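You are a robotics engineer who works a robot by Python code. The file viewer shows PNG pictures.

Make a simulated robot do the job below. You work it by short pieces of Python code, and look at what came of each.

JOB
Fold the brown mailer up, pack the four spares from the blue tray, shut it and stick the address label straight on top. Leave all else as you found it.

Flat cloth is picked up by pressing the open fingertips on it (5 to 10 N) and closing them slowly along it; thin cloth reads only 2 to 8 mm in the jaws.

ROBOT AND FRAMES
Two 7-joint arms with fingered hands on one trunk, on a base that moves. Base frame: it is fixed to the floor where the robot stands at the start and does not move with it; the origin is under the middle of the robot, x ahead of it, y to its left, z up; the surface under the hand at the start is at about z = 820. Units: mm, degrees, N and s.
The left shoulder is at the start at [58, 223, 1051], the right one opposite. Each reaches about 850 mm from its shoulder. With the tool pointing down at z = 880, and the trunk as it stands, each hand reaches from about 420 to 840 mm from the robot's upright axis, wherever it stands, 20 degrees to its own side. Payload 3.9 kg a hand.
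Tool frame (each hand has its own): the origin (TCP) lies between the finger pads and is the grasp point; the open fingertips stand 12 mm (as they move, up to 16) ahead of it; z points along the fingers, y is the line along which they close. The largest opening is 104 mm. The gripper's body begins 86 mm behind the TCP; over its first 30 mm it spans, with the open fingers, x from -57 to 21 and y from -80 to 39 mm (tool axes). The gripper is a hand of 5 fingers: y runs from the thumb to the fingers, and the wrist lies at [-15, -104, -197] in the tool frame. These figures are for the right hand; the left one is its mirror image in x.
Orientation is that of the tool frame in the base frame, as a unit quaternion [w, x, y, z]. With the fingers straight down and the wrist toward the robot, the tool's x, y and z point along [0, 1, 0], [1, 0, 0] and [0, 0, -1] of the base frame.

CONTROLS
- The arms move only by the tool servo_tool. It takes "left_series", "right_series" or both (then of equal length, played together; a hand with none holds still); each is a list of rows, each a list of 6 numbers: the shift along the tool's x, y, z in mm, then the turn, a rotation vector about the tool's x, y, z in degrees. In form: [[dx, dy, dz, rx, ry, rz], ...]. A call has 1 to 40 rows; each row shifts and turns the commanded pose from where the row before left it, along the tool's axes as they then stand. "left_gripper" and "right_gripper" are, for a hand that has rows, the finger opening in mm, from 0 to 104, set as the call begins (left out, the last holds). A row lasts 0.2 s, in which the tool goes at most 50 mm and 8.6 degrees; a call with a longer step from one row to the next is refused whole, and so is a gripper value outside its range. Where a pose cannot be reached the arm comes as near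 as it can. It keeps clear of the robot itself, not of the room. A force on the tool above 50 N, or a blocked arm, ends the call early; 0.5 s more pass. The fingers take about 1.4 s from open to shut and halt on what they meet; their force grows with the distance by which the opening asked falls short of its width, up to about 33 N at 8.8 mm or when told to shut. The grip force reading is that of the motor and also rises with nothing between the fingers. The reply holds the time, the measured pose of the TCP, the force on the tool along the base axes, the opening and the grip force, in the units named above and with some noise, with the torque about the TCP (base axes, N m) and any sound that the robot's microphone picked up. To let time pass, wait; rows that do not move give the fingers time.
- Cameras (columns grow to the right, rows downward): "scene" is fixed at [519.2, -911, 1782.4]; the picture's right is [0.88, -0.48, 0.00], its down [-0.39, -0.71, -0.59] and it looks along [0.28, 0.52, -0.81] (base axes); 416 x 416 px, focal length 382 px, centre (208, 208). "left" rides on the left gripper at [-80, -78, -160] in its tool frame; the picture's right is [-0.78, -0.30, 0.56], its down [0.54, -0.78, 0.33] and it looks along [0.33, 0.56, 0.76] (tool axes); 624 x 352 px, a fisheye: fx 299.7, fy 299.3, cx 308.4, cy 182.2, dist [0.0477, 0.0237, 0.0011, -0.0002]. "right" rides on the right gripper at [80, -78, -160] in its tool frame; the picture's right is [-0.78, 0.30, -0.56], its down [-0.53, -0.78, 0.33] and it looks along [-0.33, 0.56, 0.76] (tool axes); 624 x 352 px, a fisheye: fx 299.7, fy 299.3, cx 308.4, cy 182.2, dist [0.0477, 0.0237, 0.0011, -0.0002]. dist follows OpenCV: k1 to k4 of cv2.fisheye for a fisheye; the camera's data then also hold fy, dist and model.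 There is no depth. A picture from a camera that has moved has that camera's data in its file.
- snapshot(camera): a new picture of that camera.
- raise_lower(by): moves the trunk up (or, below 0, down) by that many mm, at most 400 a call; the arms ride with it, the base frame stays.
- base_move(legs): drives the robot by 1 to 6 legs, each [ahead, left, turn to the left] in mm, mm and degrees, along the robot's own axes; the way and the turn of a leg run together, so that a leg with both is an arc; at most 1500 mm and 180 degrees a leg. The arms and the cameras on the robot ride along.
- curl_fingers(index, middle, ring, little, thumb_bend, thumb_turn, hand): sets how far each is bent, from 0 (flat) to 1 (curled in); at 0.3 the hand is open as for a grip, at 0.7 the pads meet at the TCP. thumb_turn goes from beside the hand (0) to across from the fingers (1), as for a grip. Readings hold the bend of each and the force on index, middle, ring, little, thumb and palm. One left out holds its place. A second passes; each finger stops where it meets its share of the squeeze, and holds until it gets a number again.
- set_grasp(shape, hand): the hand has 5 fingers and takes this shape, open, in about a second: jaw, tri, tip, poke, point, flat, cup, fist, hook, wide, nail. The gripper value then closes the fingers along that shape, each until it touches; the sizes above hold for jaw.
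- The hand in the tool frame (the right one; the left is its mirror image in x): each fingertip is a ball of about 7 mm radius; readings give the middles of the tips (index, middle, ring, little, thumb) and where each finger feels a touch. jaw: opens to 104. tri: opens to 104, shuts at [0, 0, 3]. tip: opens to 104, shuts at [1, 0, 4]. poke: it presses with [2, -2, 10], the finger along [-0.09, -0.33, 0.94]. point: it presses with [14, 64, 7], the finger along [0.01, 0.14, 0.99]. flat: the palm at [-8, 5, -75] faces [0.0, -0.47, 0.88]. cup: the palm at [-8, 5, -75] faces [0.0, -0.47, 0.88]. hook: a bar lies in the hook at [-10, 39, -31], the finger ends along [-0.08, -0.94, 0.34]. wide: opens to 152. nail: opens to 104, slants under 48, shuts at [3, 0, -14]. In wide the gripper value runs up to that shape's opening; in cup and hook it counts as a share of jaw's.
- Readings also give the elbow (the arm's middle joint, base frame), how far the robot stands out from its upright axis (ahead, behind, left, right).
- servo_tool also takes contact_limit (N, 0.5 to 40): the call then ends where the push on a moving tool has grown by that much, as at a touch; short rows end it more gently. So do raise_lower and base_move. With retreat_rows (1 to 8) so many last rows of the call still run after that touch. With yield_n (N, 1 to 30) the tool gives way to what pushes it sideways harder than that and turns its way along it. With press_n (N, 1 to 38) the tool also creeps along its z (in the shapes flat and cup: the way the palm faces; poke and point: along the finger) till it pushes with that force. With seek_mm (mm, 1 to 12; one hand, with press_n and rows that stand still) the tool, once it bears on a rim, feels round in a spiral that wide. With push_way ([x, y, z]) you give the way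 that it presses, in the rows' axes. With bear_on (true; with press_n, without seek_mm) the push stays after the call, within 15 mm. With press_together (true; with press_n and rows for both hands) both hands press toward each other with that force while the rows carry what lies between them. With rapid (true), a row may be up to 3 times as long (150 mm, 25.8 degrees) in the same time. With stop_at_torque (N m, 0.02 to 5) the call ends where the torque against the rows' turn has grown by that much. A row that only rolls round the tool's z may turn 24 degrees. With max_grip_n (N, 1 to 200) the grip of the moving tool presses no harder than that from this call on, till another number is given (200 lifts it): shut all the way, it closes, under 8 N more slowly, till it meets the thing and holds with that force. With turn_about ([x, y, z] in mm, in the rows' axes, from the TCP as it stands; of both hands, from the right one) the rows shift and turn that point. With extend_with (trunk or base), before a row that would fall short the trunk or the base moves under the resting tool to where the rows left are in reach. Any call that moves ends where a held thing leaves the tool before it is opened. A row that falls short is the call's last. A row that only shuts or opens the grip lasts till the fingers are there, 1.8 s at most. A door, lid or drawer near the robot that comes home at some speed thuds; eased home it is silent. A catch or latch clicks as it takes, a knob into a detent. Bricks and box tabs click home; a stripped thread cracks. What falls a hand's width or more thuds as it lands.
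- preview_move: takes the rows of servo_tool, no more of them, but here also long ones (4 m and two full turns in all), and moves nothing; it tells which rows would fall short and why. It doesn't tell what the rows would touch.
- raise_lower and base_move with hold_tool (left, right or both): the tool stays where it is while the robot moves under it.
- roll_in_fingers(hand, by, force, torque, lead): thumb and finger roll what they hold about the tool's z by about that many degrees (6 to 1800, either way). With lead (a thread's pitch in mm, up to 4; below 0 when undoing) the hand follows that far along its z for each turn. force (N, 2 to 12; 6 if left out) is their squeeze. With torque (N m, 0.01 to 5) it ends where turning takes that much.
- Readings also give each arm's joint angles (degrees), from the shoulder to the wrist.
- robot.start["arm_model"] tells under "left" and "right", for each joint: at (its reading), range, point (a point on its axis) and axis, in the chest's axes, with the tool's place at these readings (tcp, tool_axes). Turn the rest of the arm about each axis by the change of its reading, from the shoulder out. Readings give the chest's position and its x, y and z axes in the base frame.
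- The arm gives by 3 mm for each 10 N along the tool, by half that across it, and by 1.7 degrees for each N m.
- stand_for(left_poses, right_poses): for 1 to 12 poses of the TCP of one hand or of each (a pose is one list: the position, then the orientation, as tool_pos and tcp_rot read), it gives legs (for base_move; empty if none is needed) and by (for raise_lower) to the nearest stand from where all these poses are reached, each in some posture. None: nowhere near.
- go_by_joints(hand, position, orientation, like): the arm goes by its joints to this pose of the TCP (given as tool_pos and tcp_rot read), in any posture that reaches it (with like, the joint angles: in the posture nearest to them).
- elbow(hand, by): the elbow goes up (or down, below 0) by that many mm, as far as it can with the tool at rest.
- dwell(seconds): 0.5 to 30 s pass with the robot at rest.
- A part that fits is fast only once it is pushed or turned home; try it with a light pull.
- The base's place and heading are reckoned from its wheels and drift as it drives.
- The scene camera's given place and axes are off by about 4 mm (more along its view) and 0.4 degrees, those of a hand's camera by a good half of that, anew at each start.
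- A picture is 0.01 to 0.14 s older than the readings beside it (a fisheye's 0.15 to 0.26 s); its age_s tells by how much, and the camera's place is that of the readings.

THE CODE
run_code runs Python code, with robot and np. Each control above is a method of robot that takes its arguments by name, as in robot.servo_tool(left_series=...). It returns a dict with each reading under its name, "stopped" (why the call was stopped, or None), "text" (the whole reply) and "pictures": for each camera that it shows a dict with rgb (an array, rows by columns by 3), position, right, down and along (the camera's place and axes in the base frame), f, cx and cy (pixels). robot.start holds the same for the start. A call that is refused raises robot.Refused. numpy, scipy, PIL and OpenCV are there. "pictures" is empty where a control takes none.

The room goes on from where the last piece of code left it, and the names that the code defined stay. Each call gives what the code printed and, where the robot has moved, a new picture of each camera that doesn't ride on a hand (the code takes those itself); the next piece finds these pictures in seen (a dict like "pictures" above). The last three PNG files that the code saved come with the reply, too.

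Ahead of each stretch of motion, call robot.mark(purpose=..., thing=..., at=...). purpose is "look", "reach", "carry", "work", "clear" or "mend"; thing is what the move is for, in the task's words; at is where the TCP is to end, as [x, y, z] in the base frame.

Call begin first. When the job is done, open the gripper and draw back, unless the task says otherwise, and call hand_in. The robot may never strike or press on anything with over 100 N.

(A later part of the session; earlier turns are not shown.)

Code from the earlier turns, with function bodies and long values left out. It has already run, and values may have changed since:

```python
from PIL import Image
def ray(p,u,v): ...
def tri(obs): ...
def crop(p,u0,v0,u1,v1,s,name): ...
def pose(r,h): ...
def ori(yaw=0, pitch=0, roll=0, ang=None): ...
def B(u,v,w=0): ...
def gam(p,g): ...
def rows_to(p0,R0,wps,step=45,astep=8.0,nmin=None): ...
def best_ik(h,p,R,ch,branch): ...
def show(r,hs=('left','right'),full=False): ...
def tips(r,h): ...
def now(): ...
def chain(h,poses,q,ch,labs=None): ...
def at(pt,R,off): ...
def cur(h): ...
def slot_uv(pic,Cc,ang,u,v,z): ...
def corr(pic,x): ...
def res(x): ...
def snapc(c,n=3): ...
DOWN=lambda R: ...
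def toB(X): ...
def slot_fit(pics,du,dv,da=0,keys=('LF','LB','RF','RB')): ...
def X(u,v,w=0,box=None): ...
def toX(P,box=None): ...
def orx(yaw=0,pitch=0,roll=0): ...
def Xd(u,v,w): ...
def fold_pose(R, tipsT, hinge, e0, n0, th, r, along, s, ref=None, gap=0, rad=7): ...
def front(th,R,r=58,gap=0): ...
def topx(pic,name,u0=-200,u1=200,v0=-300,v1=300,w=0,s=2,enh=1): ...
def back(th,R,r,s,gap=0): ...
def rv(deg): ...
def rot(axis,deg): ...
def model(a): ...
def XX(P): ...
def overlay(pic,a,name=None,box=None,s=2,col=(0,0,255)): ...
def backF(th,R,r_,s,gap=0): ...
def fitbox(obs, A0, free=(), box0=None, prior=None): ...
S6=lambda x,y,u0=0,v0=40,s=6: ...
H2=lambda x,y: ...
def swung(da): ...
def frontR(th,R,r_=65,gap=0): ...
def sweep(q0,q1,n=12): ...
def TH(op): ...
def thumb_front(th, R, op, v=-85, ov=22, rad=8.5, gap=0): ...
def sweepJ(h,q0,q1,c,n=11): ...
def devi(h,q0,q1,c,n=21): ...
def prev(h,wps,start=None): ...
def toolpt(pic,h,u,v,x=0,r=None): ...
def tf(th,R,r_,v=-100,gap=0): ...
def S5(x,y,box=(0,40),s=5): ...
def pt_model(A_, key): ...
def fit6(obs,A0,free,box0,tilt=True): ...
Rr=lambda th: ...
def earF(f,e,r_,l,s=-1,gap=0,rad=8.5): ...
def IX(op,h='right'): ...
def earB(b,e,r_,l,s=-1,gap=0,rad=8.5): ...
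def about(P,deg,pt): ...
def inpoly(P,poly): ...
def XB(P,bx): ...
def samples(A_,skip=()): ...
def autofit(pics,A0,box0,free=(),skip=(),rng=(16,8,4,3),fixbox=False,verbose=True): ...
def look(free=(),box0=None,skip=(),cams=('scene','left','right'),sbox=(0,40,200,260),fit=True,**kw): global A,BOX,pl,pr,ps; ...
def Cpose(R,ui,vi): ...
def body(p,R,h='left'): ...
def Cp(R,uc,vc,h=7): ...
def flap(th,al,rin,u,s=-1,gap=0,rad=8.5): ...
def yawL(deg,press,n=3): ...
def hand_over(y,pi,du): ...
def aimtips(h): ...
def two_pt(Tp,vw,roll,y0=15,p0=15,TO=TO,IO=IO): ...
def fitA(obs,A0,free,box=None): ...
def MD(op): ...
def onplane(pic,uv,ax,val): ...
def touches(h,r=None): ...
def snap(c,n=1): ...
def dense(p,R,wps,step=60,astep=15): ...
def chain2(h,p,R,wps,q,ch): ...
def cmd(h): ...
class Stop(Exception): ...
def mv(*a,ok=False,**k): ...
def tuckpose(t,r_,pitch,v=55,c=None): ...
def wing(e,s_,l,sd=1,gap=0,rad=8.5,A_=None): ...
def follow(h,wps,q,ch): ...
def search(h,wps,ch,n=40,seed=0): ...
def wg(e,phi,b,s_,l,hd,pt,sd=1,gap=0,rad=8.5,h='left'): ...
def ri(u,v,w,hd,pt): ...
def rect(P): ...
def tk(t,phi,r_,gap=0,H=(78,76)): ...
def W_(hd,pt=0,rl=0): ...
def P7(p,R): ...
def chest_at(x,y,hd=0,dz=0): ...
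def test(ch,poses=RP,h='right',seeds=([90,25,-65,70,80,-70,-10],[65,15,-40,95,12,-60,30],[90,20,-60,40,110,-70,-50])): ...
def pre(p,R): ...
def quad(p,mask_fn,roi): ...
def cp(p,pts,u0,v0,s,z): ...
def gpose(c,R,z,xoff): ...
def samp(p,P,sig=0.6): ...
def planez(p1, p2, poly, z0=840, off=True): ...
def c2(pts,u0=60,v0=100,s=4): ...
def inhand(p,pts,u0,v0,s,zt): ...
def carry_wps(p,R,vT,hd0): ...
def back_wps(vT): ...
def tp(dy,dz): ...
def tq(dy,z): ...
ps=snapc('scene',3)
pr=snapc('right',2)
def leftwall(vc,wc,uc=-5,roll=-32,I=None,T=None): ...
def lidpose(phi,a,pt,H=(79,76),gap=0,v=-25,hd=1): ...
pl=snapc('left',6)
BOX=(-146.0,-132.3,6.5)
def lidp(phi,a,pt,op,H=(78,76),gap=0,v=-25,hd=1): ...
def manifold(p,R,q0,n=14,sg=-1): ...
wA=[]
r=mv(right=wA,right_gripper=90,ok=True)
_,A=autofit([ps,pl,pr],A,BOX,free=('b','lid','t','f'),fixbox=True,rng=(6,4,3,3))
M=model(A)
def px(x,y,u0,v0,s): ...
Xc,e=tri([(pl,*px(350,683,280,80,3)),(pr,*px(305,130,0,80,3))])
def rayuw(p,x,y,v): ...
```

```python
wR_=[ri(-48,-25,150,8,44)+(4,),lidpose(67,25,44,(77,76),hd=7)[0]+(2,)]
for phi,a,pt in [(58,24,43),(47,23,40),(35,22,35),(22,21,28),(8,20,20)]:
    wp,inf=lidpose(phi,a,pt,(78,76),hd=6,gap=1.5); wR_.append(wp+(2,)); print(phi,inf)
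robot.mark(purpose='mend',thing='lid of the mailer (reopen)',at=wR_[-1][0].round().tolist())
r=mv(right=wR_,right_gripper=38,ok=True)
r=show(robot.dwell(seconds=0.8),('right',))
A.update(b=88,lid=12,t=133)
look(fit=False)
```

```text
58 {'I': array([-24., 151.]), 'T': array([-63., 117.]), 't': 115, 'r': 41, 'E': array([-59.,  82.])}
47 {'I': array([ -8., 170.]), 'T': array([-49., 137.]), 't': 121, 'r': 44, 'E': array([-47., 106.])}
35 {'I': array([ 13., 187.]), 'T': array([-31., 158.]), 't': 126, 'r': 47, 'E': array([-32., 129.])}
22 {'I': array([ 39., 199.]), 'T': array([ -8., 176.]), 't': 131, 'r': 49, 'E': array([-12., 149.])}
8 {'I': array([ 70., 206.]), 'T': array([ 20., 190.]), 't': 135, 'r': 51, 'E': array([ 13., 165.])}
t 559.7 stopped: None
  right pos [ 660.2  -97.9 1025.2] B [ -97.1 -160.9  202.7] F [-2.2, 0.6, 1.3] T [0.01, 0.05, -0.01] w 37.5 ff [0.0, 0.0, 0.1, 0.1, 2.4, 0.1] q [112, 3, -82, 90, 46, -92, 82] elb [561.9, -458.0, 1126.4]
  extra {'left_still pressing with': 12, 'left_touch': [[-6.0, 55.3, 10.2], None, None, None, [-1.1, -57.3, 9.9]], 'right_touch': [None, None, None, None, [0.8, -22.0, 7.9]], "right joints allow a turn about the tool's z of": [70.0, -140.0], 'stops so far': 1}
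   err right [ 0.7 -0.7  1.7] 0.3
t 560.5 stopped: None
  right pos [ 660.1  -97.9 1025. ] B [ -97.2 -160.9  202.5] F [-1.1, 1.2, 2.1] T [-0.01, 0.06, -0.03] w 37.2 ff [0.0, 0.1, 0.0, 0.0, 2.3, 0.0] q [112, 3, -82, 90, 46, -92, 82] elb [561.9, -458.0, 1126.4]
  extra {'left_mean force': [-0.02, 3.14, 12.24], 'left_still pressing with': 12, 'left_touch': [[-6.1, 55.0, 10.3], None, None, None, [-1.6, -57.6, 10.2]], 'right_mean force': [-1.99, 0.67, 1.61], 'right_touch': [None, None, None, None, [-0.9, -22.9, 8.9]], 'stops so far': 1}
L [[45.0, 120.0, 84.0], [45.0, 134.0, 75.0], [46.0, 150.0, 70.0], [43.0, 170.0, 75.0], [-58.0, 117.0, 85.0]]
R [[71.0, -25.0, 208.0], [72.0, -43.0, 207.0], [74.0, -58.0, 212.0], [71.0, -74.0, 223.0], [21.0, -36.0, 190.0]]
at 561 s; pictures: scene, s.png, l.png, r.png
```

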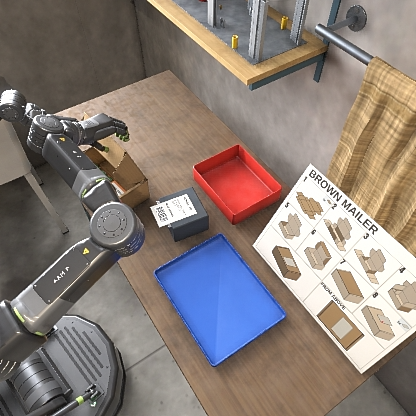

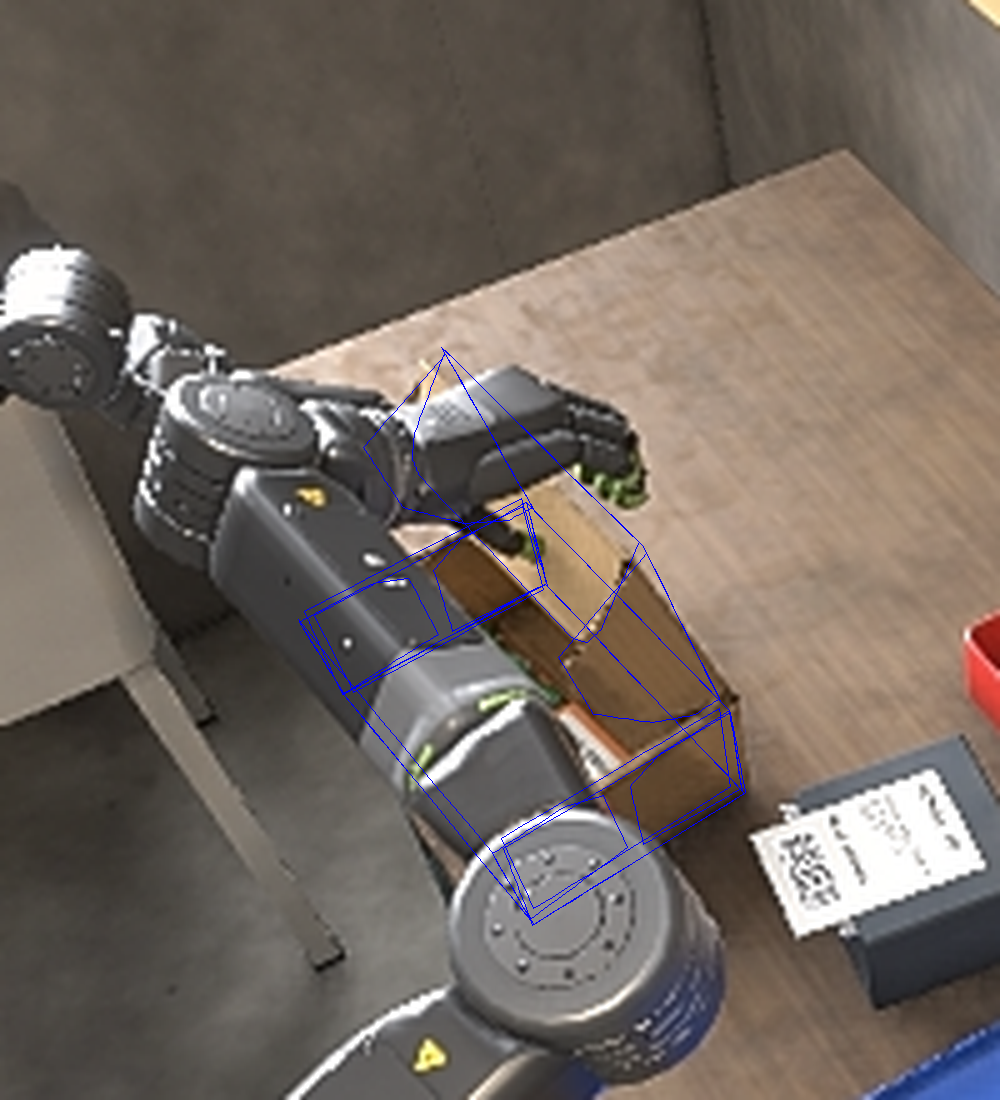

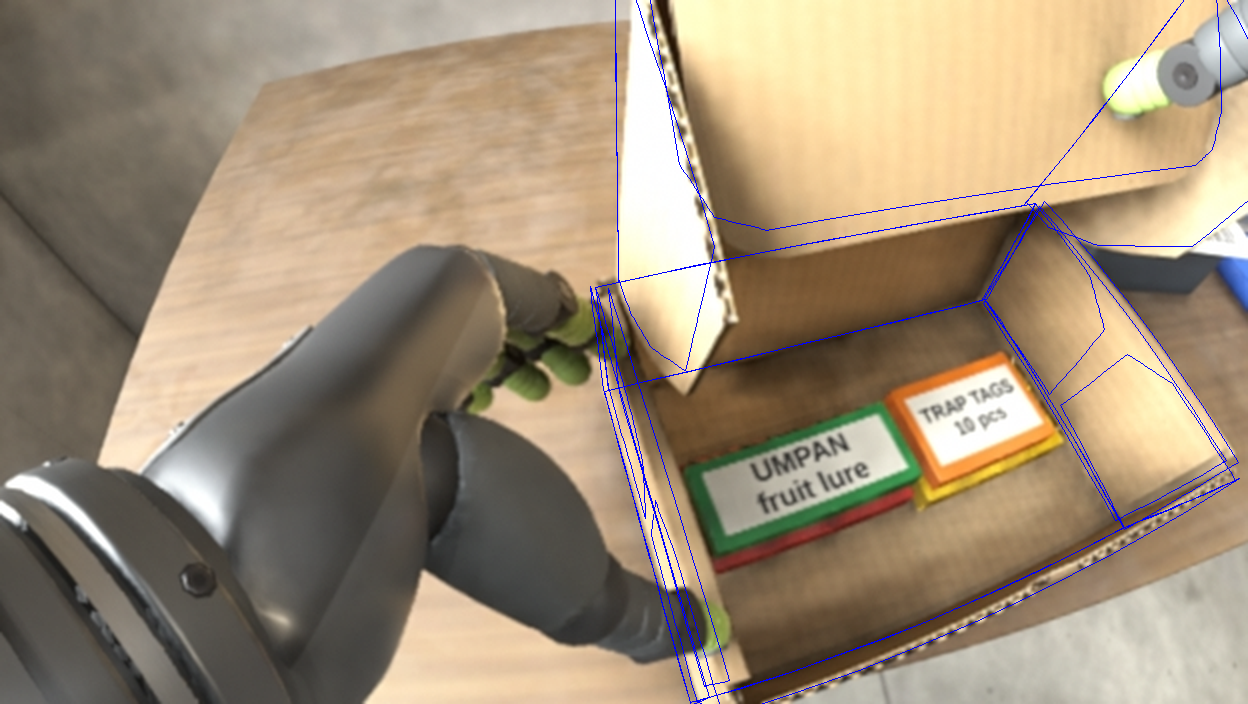

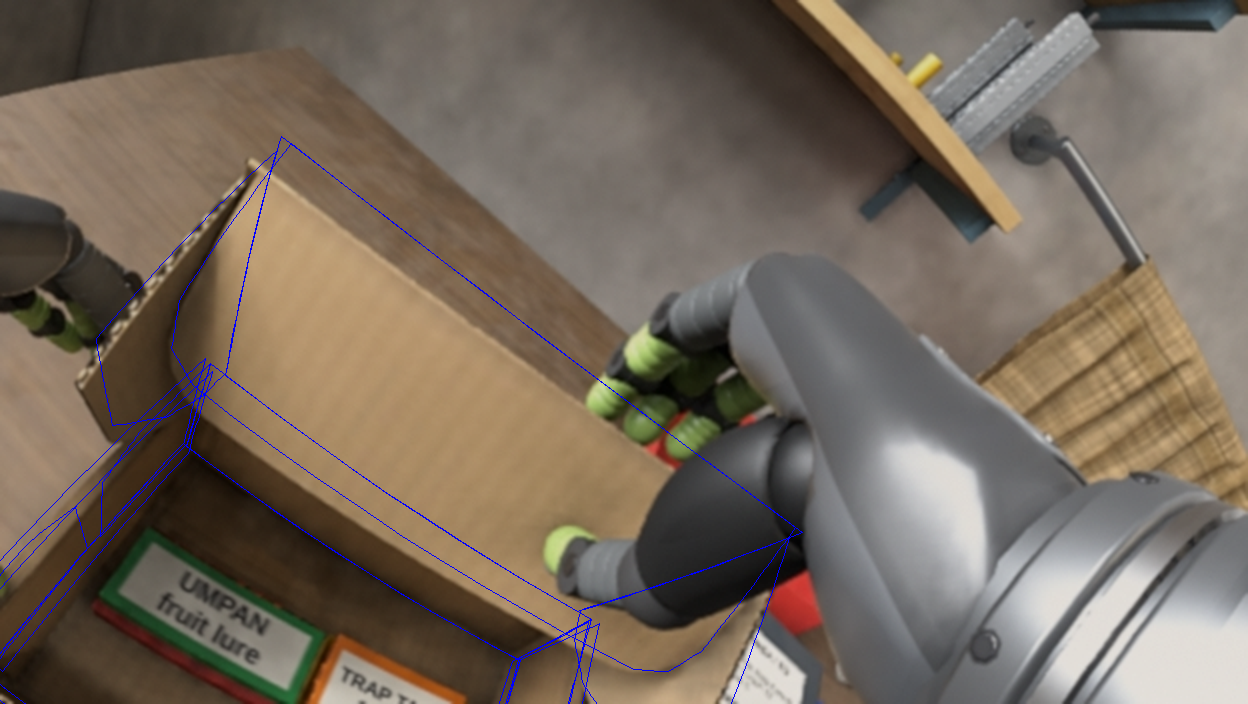

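```python
A.update(b=86,lid=19,t=138)
BOX,A=autofit([ps,pl,pr],A,(-144.5,-132,7.8),free=('lid','t'),rng=(6,4,3,3)); print(BOX,A)
wR_=[]
for phi,a,pt in [(-4,19,14),(-16,19,8)]:
    wp,inf=lidpose(phi,a,pt,(83,76),hd=5,gap=6); wR_.append(wp+(3,)); print(phi,inf)
robot.mark(purpose='mend',thing='lid of the mailer (reopen)',at=wR_[-1][0].round().tolist())
r=mv(right=wR_+[wR_[-1][:2]+(4,)],ok=True)
A.update(b=85,lid=-8,t=142)
look(free=('lid','t'),rng=(10,6,3,3)); print(BOX,A)
```

```text
box [-142.6 -132.9    7.6] {'lid': 20.8, 't': 139.0} n [55, 127, 51] med res 0.5
(-142.62857432869336, -132.85302790204074, 7.556024896473907) {'b': 86, 'lid': 20.791582067237993, 'f': 84.79549888937589, 'efR': 92, 'ebR': 91, 'ebL': 90, 'oR': 89.10947168472839, 'iR': 180, 'efL': 90, 'oL': 90, 'iL': 180, 't': 139.0164321226395, 'wL': 90.64620806815383, 'wR': 87.61058437558485}
-4 {'I': array([107., 206.]), 'T': array([ 55., 195.]), 't': 143, 'r': 49, 'E': array([ 45., 170.])}
-16 {'I': array([133., 198.]), 'T': array([ 81., 193.]), 't': 148, 'r': 51, 'E': array([ 70., 170.])}
t 562.6 stopped: None
  right pos [ 724.4  -80.6 1019.8] B [ -31.6 -149.4  197.3] F [-1.0, -0.6, 1.6] T [-0.01, 0.03, 0.05] w 37.9 ff [0.0, 0.0, 0.1, 0.0, 1.8, 0.0] q [113, -3, -81, 63, 58, -83, 63] elb [546.9, -423.4, 1131.2]
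  extra {'left_mean force': [-0.65, 3.19, 11.63], 'left_still pressing with': 12, 'left_touch': [[-5.6, 55.2, 10.0], None, None, None, [-1.0, -57.8, 10.4]], 'right_mean force': [-0.95, -1.13, 1.99], 'right_touch': [None, None, None, None, [-0.5, -22.9, 7.2]], "right joints allow a turn about the tool's z of": [40.0, -90.0], 'stops so far': 1}
   err right [ 0.1  1.9 -0.9] 0.3
box [-142.4 -133.3    7.8] {'lid': -9.3, 't': 150.3} n [94, 124, 60] med res 0.53
L [[45.0, 120.0, 84.0], [45.0, 134.0, 75.0], [46.0, 150.0, 70.0], [43.0, 171.0, 75.0], [-59.0, 119.0, 85.0]]
R [[134.0, -22.0, 197.0], [135.0, -40.0, 197.0], [137.0, -55.0, 201.0], [137.0, -70.0, 214.0], [81.0, -33.0, 191.0]]
(-142.38658239972006, -133.28786909561967, 7.762764097573574) {'b': 85, 'lid': -9.326249628591667, 'f': 84.79549888937589, 'efR': 92, 'ebR': 91, 'ebL': 90, 'oR': 89.10947168472839, 'iR': 180, 'efL': 90, 'oL': 90, 'iL': 180, 't': 150.3075070945187, 'wL': 90.64620806815383, 'wR': 87.61058437558485}
at 563 s; pictures: scene, s.png, l.png, r.png
```

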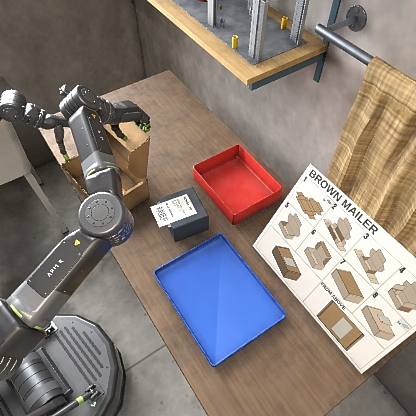

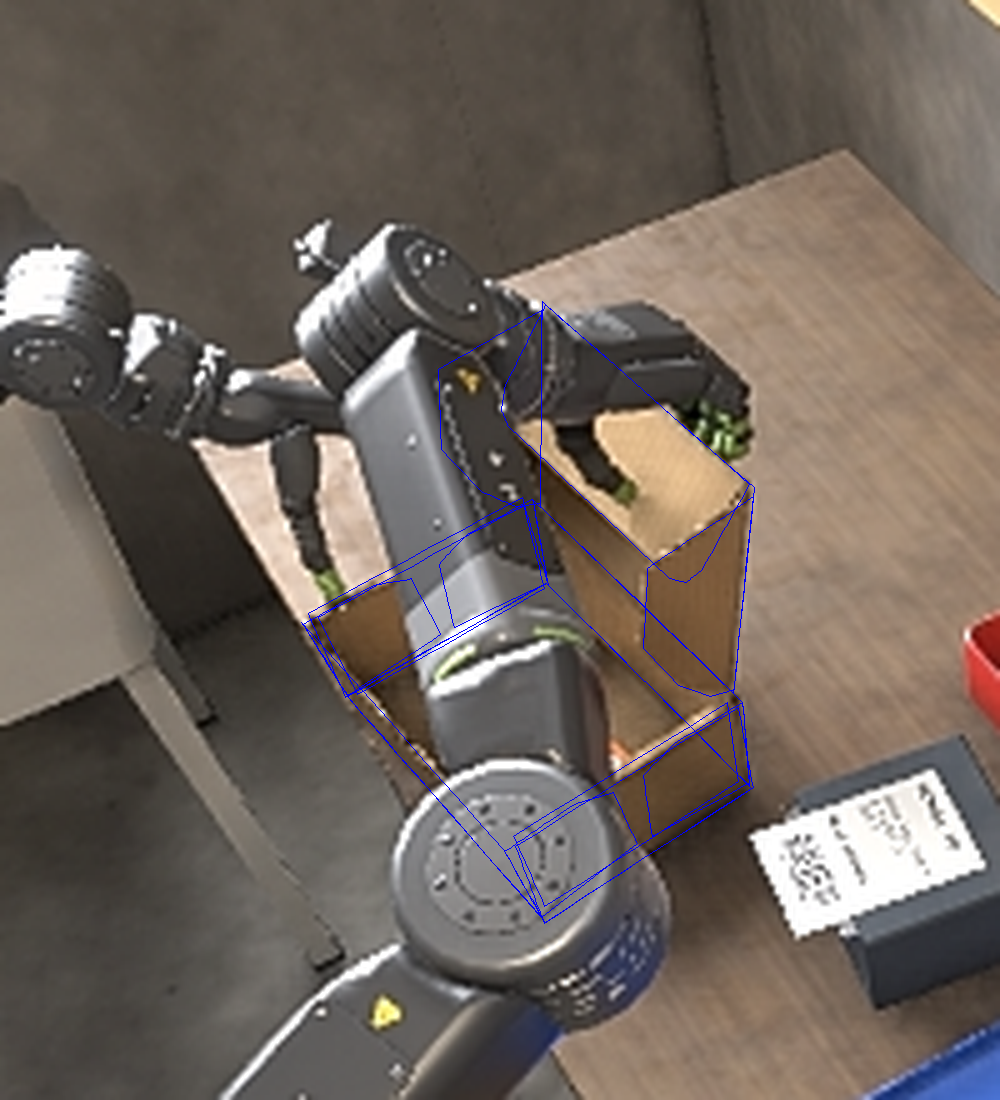

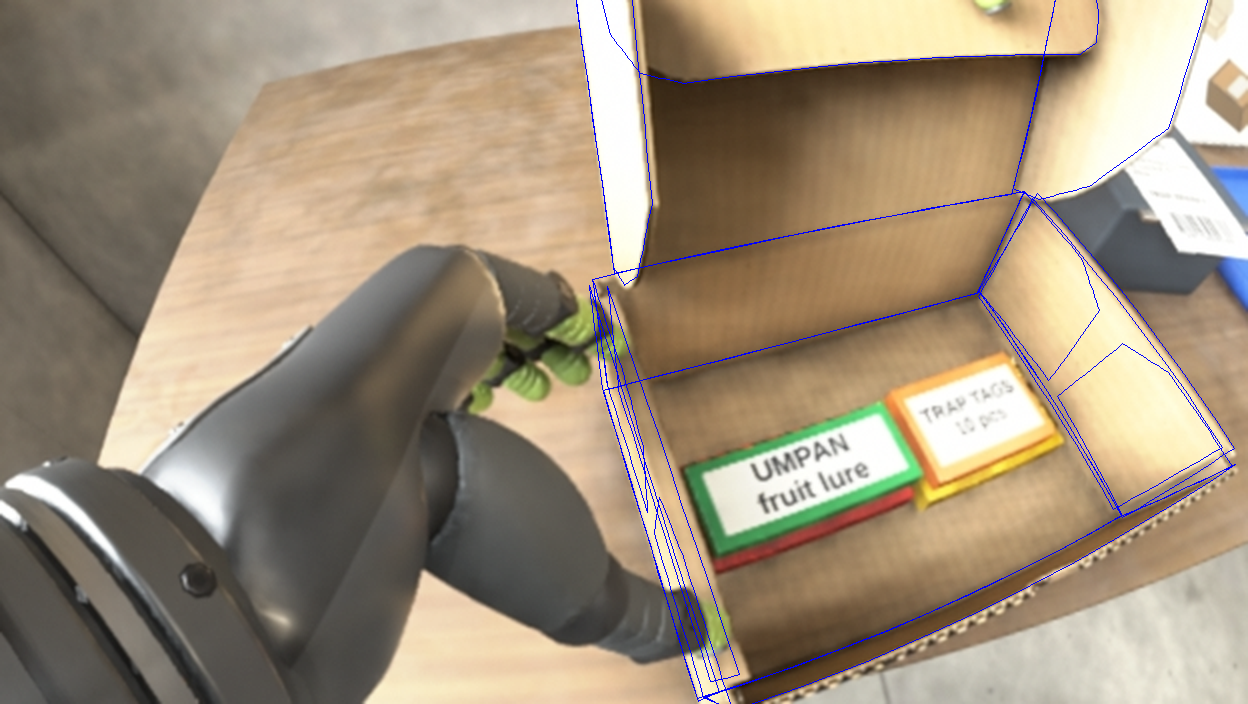

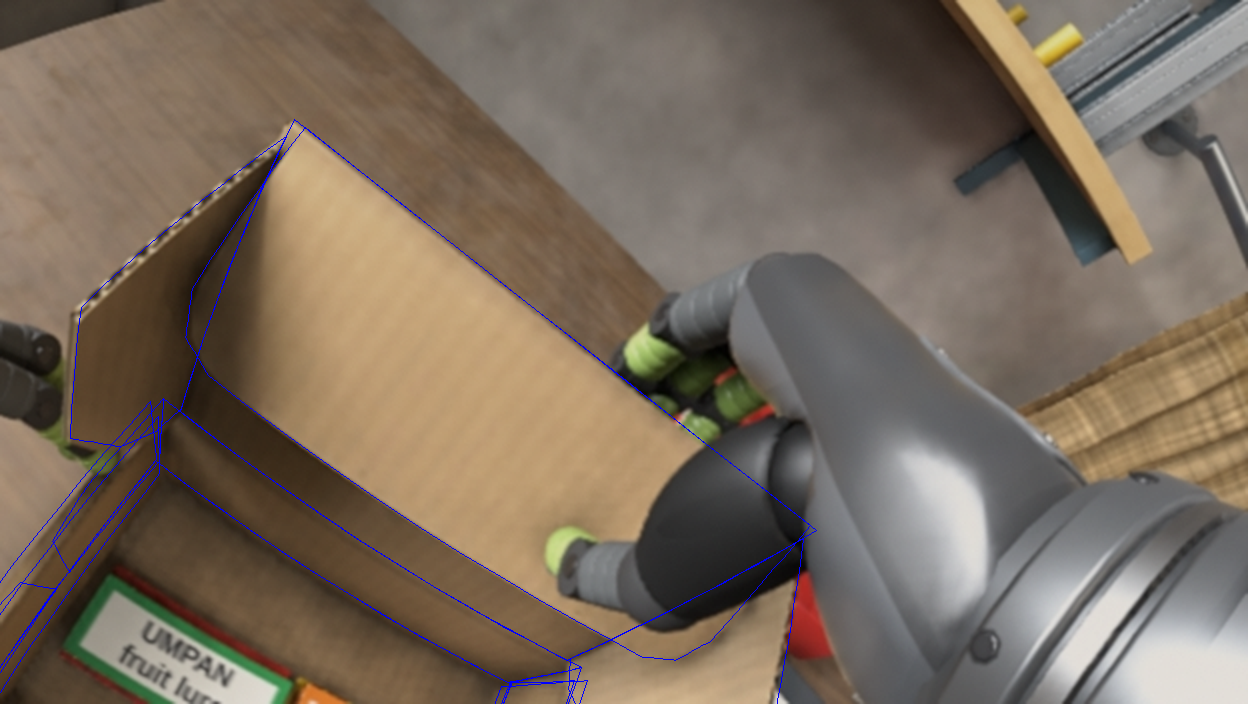

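```python
wR_=[ri(100,-22,220,5,13)+(2,),ri(60,-22,238,6,20)+(2,),ri(25,-22,243,8,28)+(2,)]
robot.mark(purpose='mend',thing='lid of the mailer (reopen)',at=wR_[-1][0].round().tolist())
r=mv(right=wR_,ok=True)
A.update(b=87,lid=25,t=93)
look(free=('lid','t'),fixbox=True,rng=(16,8,4,3)); print(BOX,A)
```

```text
t 564.5 stopped: None
  right pos [ 621.7 -105.3 1057.1] B [-136.1 -164.9  234.6] F [-0.5, 0.1, -0.2] T [-0.02, 0.01, -0.03] w 37.5 ff [0.1, 0.0, 0.1, 0.0, 0.0, 0.0] q [123, 5, -88, 101, 48, -90, 91] elb [548.3, -475.6, 1175.9]
  extra {'left_still pressing with': 12, 'left_touch': [[-6.0, 55.2, 9.6], None, None, None, [-1.1, -58.1, 8.9]], "right joints allow a turn about the tool's z of": [70.0, -170.0], 'stops so far': 1}
   err right [ 1.  -1.1  0.3] 0.3
box [-142.4 -133.3    7.8] {'lid': 27.5, 't': 102.5} n [38, 82, 28] med res 0.75
L [[45.0, 120.0, 84.0], [45.0, 134.0, 75.0], [47.0, 150.0, 70.0], [44.0, 171.0, 76.0], [-58.0, 119.0, 85.0]]
R [[26.0, -22.0, 243.0], [28.0, -40.0, 243.0], [30.0, -55.0, 247.0], [26.0, -71.0, 258.0], [-19.0, -35.0, 220.0]]
(-142.39063541009457, -133.28704612006595, 7.7655827819194325) {'b': 87, 'lid': 27.456104924553788, 'f': 84.79549888937589, 'efR': 92, 'ebR': 91, 'ebL': 90, 'oR': 89.10947168472839, 'iR': 180, 'efL': 90, 'oL': 90, 'iL': 180, 't': 102.48527843396154, 'wL': 90.64620806815383, 'wR': 87.61058437558485}
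at 564 s; pictures: scene, s.png, l.png, r.png
```

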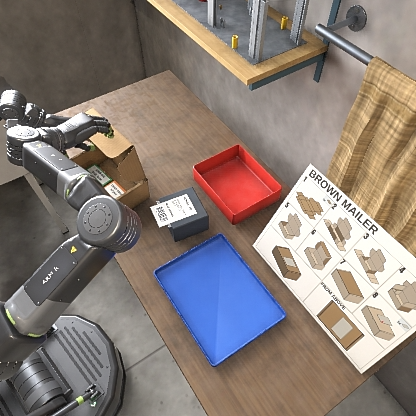

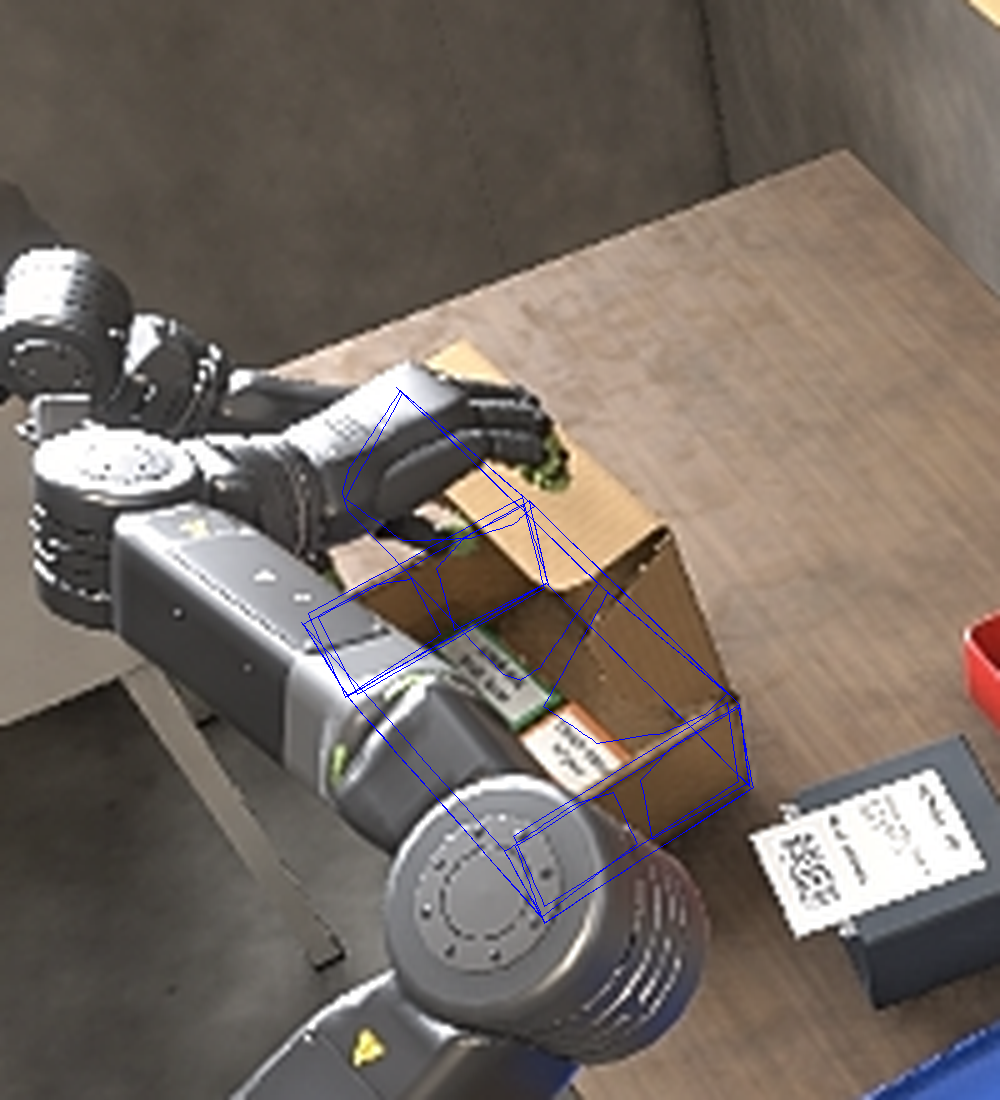

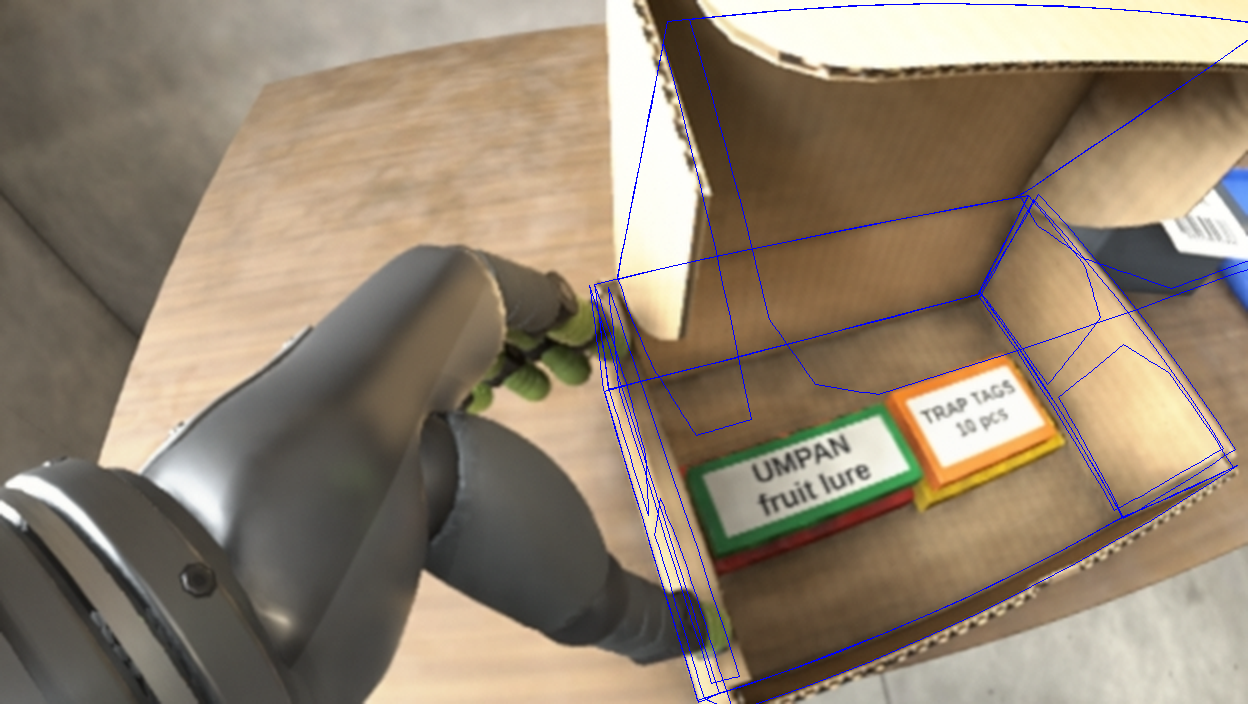

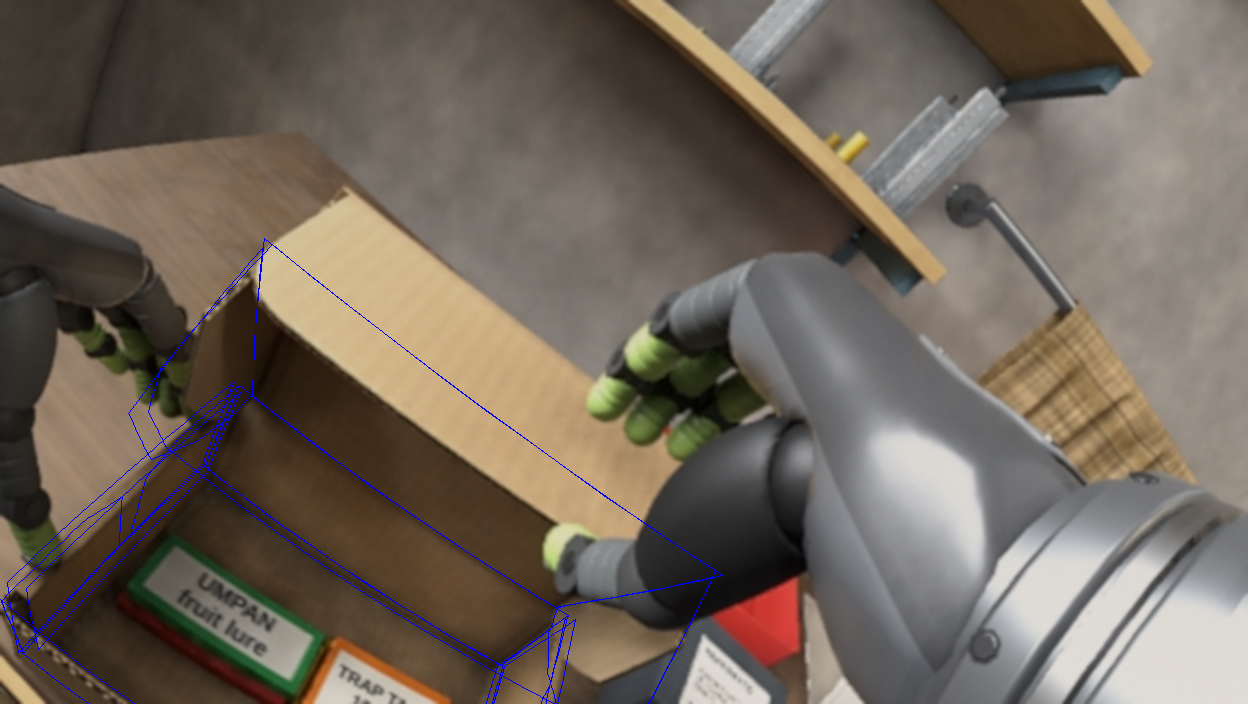

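```python
A.update(b=86,lid=9,t=93)
BOX,A=autofit([ps,pl,pr],A,BOX,free=('lid','t'),rng=(8,5,3,3)); print(BOX,A)
overlay(ps,A,'s.png',(50,70,160,200),7); overlay(pl,A,'l.png',None,2); overlay(pr,A,'r.png',None,2)
M=model(A); print(M['t'].round(1)[[0,3]])
Xc,e=tri([(pl,*px(830,72,0,0,2)),(pr,*px(268,300,0,0,2))]); print(toX(Xc).round(1),e)
```

```text
box [-142.8 -132.2    7.8] {'lid': 10.6, 't': 91.7} n [50, 120, 69] med res 0.7
(-142.8411467375846, -132.1918860776268, 7.777550825290846) {'b': 86, 'lid': 10.638426574150207, 'f': 84.79549888937589, 'efR': 92, 'ebR': 91, 'ebL': 90, 'oR': 89.10947168472839, 'iR': 180, 'efL': 90, 'oL': 90, 'iL': 180, 't': 91.70653496058769, 'wL': 90.64620806815383, 'wR': 87.61058437558485}
[[  65.  -103.   225.8]
 [  -8.2  -85.   215.1]]
[ -3.3  85.4 212.3] [array([0.2, 0.5]), array([ 0.1, -0.2])]
at 564 s; pictures: s.png, l.png, r.png
```

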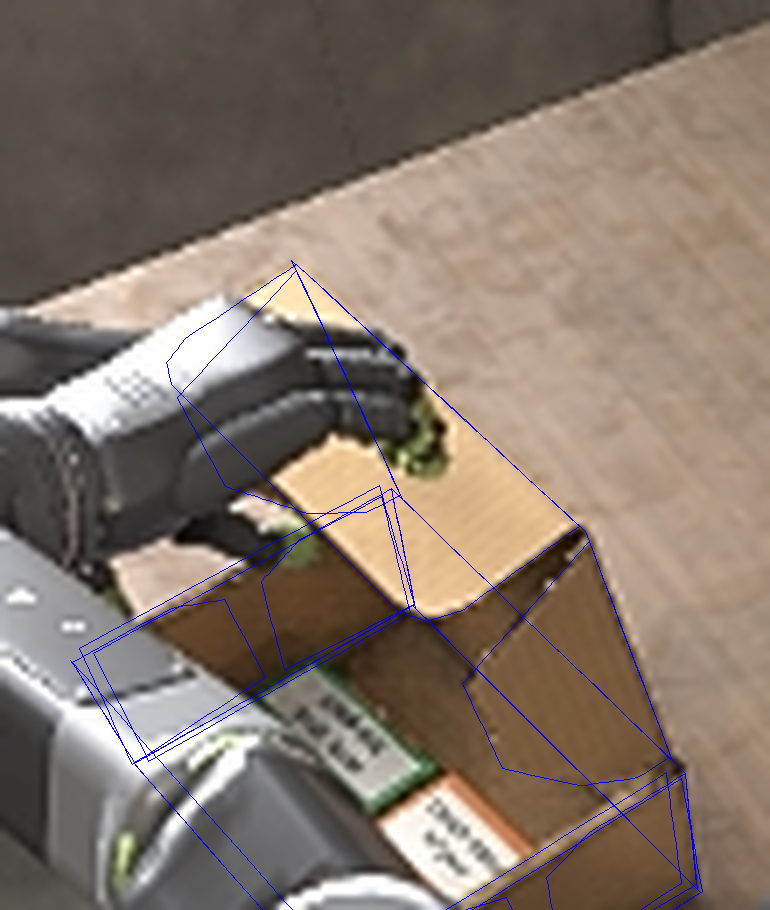

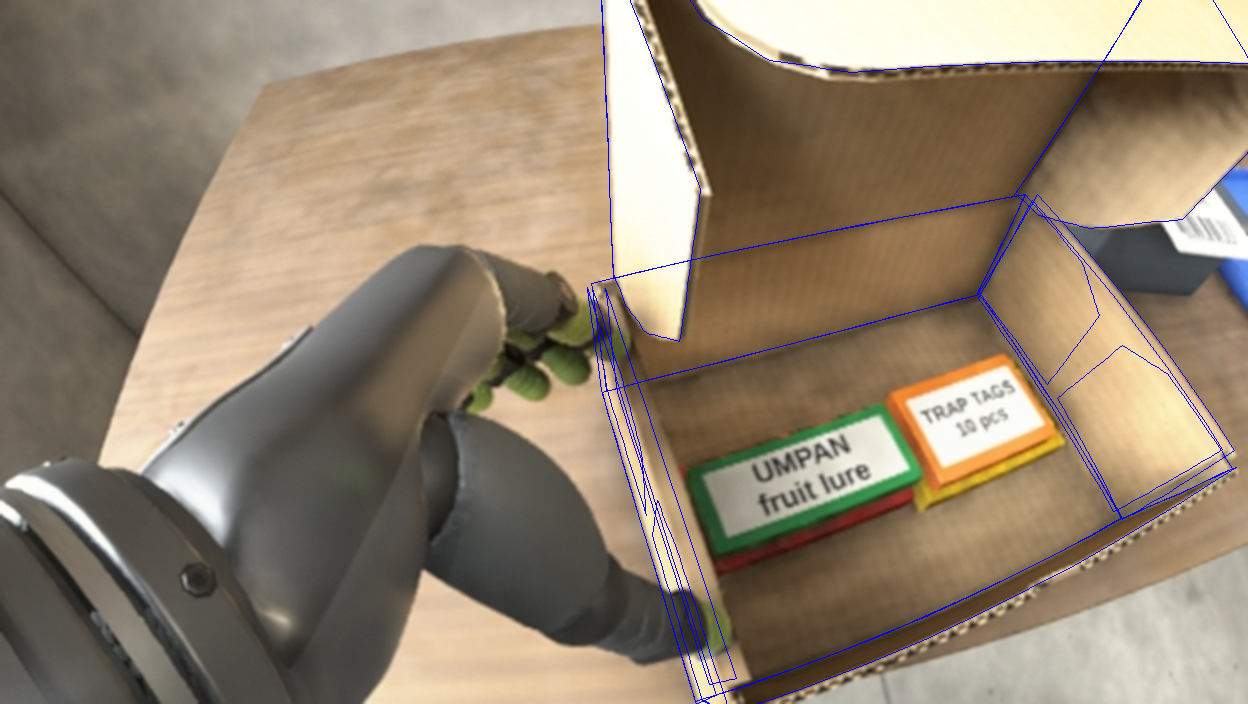

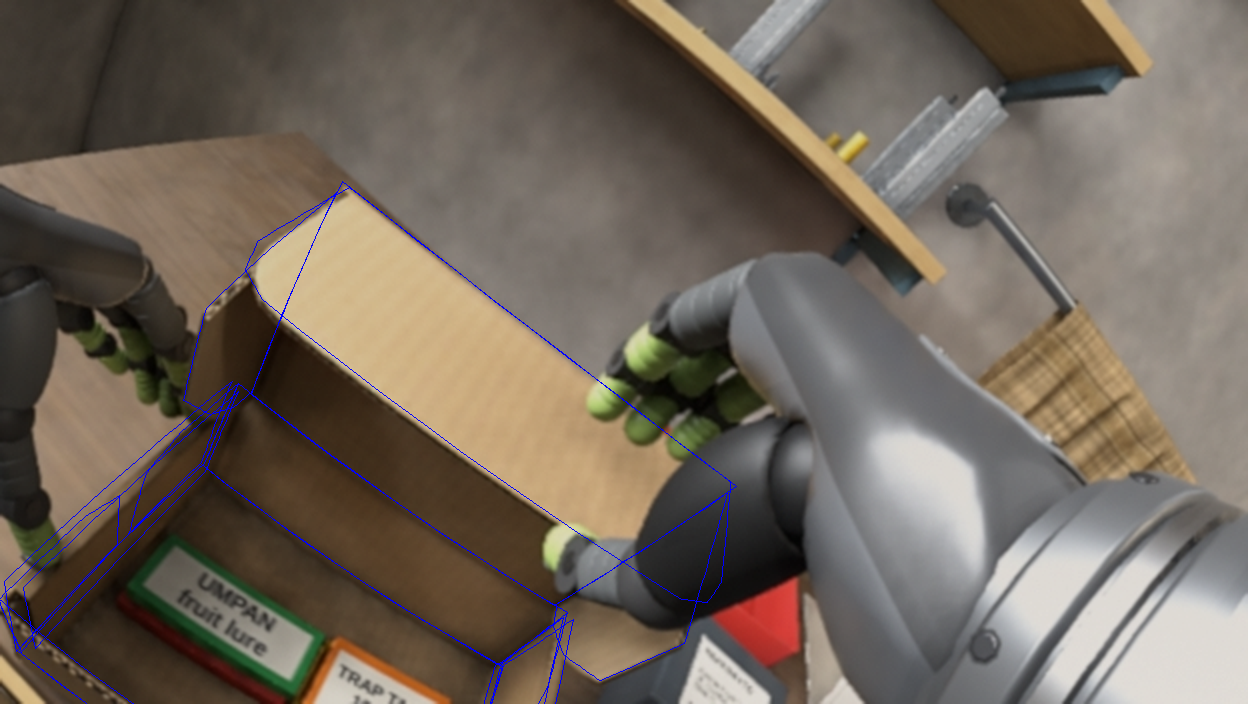

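```python
def toolx(p,R_,pp,pts,s=2,u0=0,v0=0,x0=0):
    out=[]
    for x,y in pts:
        d=R_.T@ray(p,u0+x/s-.5,v0+y/s-.5); o=R_.T@(p['position']-pp); out.append((o+d*(x0-o[0])/d[0])[1:].round().tolist())
    return out
pp,R=cur('right')
print('op38 tip,joint,phal,phal,bulge',toolx(pr,R,pp,[(562,549),(580,566),(610,567),(645,565),(700,545),(760,490)]))
print('op38 index: tip,dip,pip,mcp',toolx(pr,R,pp,[(605,402),(628,372),(655,342),(680,315),(745,282)],x0=6))
# the left hand (opening 90) seen by the right camera
ppl,Rl=cur('left')
print('left op90 thumb',toolx(pr,Rl,ppl,[(42,550),(28,510),(20,470),(12,415),(15,350),(25,290)]))
crop(pr,250,100,480,352,4,'r.png')
```

```text
op38 tip,joint,phal,phal,bulge [[-27.0, 11.0], [-34.0, -5.0], [-35.0, -21.0], [-36.0, -37.0], [-32.0, -56.0], [-21.0, -72.0]]
op38 index: tip,dip,pip,mcp [[25.0, 6.0], [35.0, -3.0], [43.0, -14.0], [50.0, -25.0], [47.0, -56.0]]
left op90 thumb [[-53.0, 8.0], [-50.0, -11.0], [-46.0, -27.0], [-40.0, -47.0], [-29.0, -68.0], [-18.0, -87.0]]
at 564 s; pictures: r.png
```

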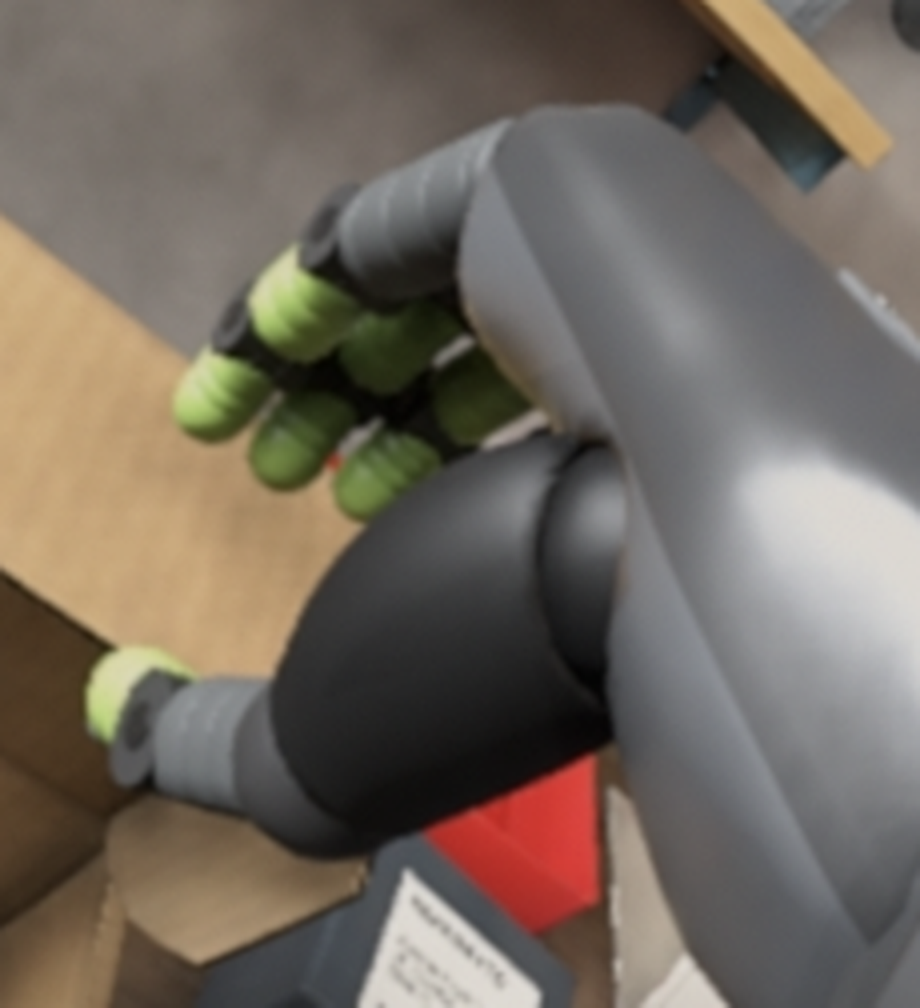

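```python
import inspect
ps=snapc('scene'); pl=snapc('left'); pr=snapc('right')
overlay(ps,A,'s.png',box=(130,130,330,330),s=4)
Image.fromarray(pr['rgb']).resize((1248,704),Image.LANCZOS).save('r.png')
Image.fromarray(pl['rgb']).resize((1248,704),Image.LANCZOS).save('l.png')
```

```text
at 564 s; pictures: s.png, r.png, l.png
```

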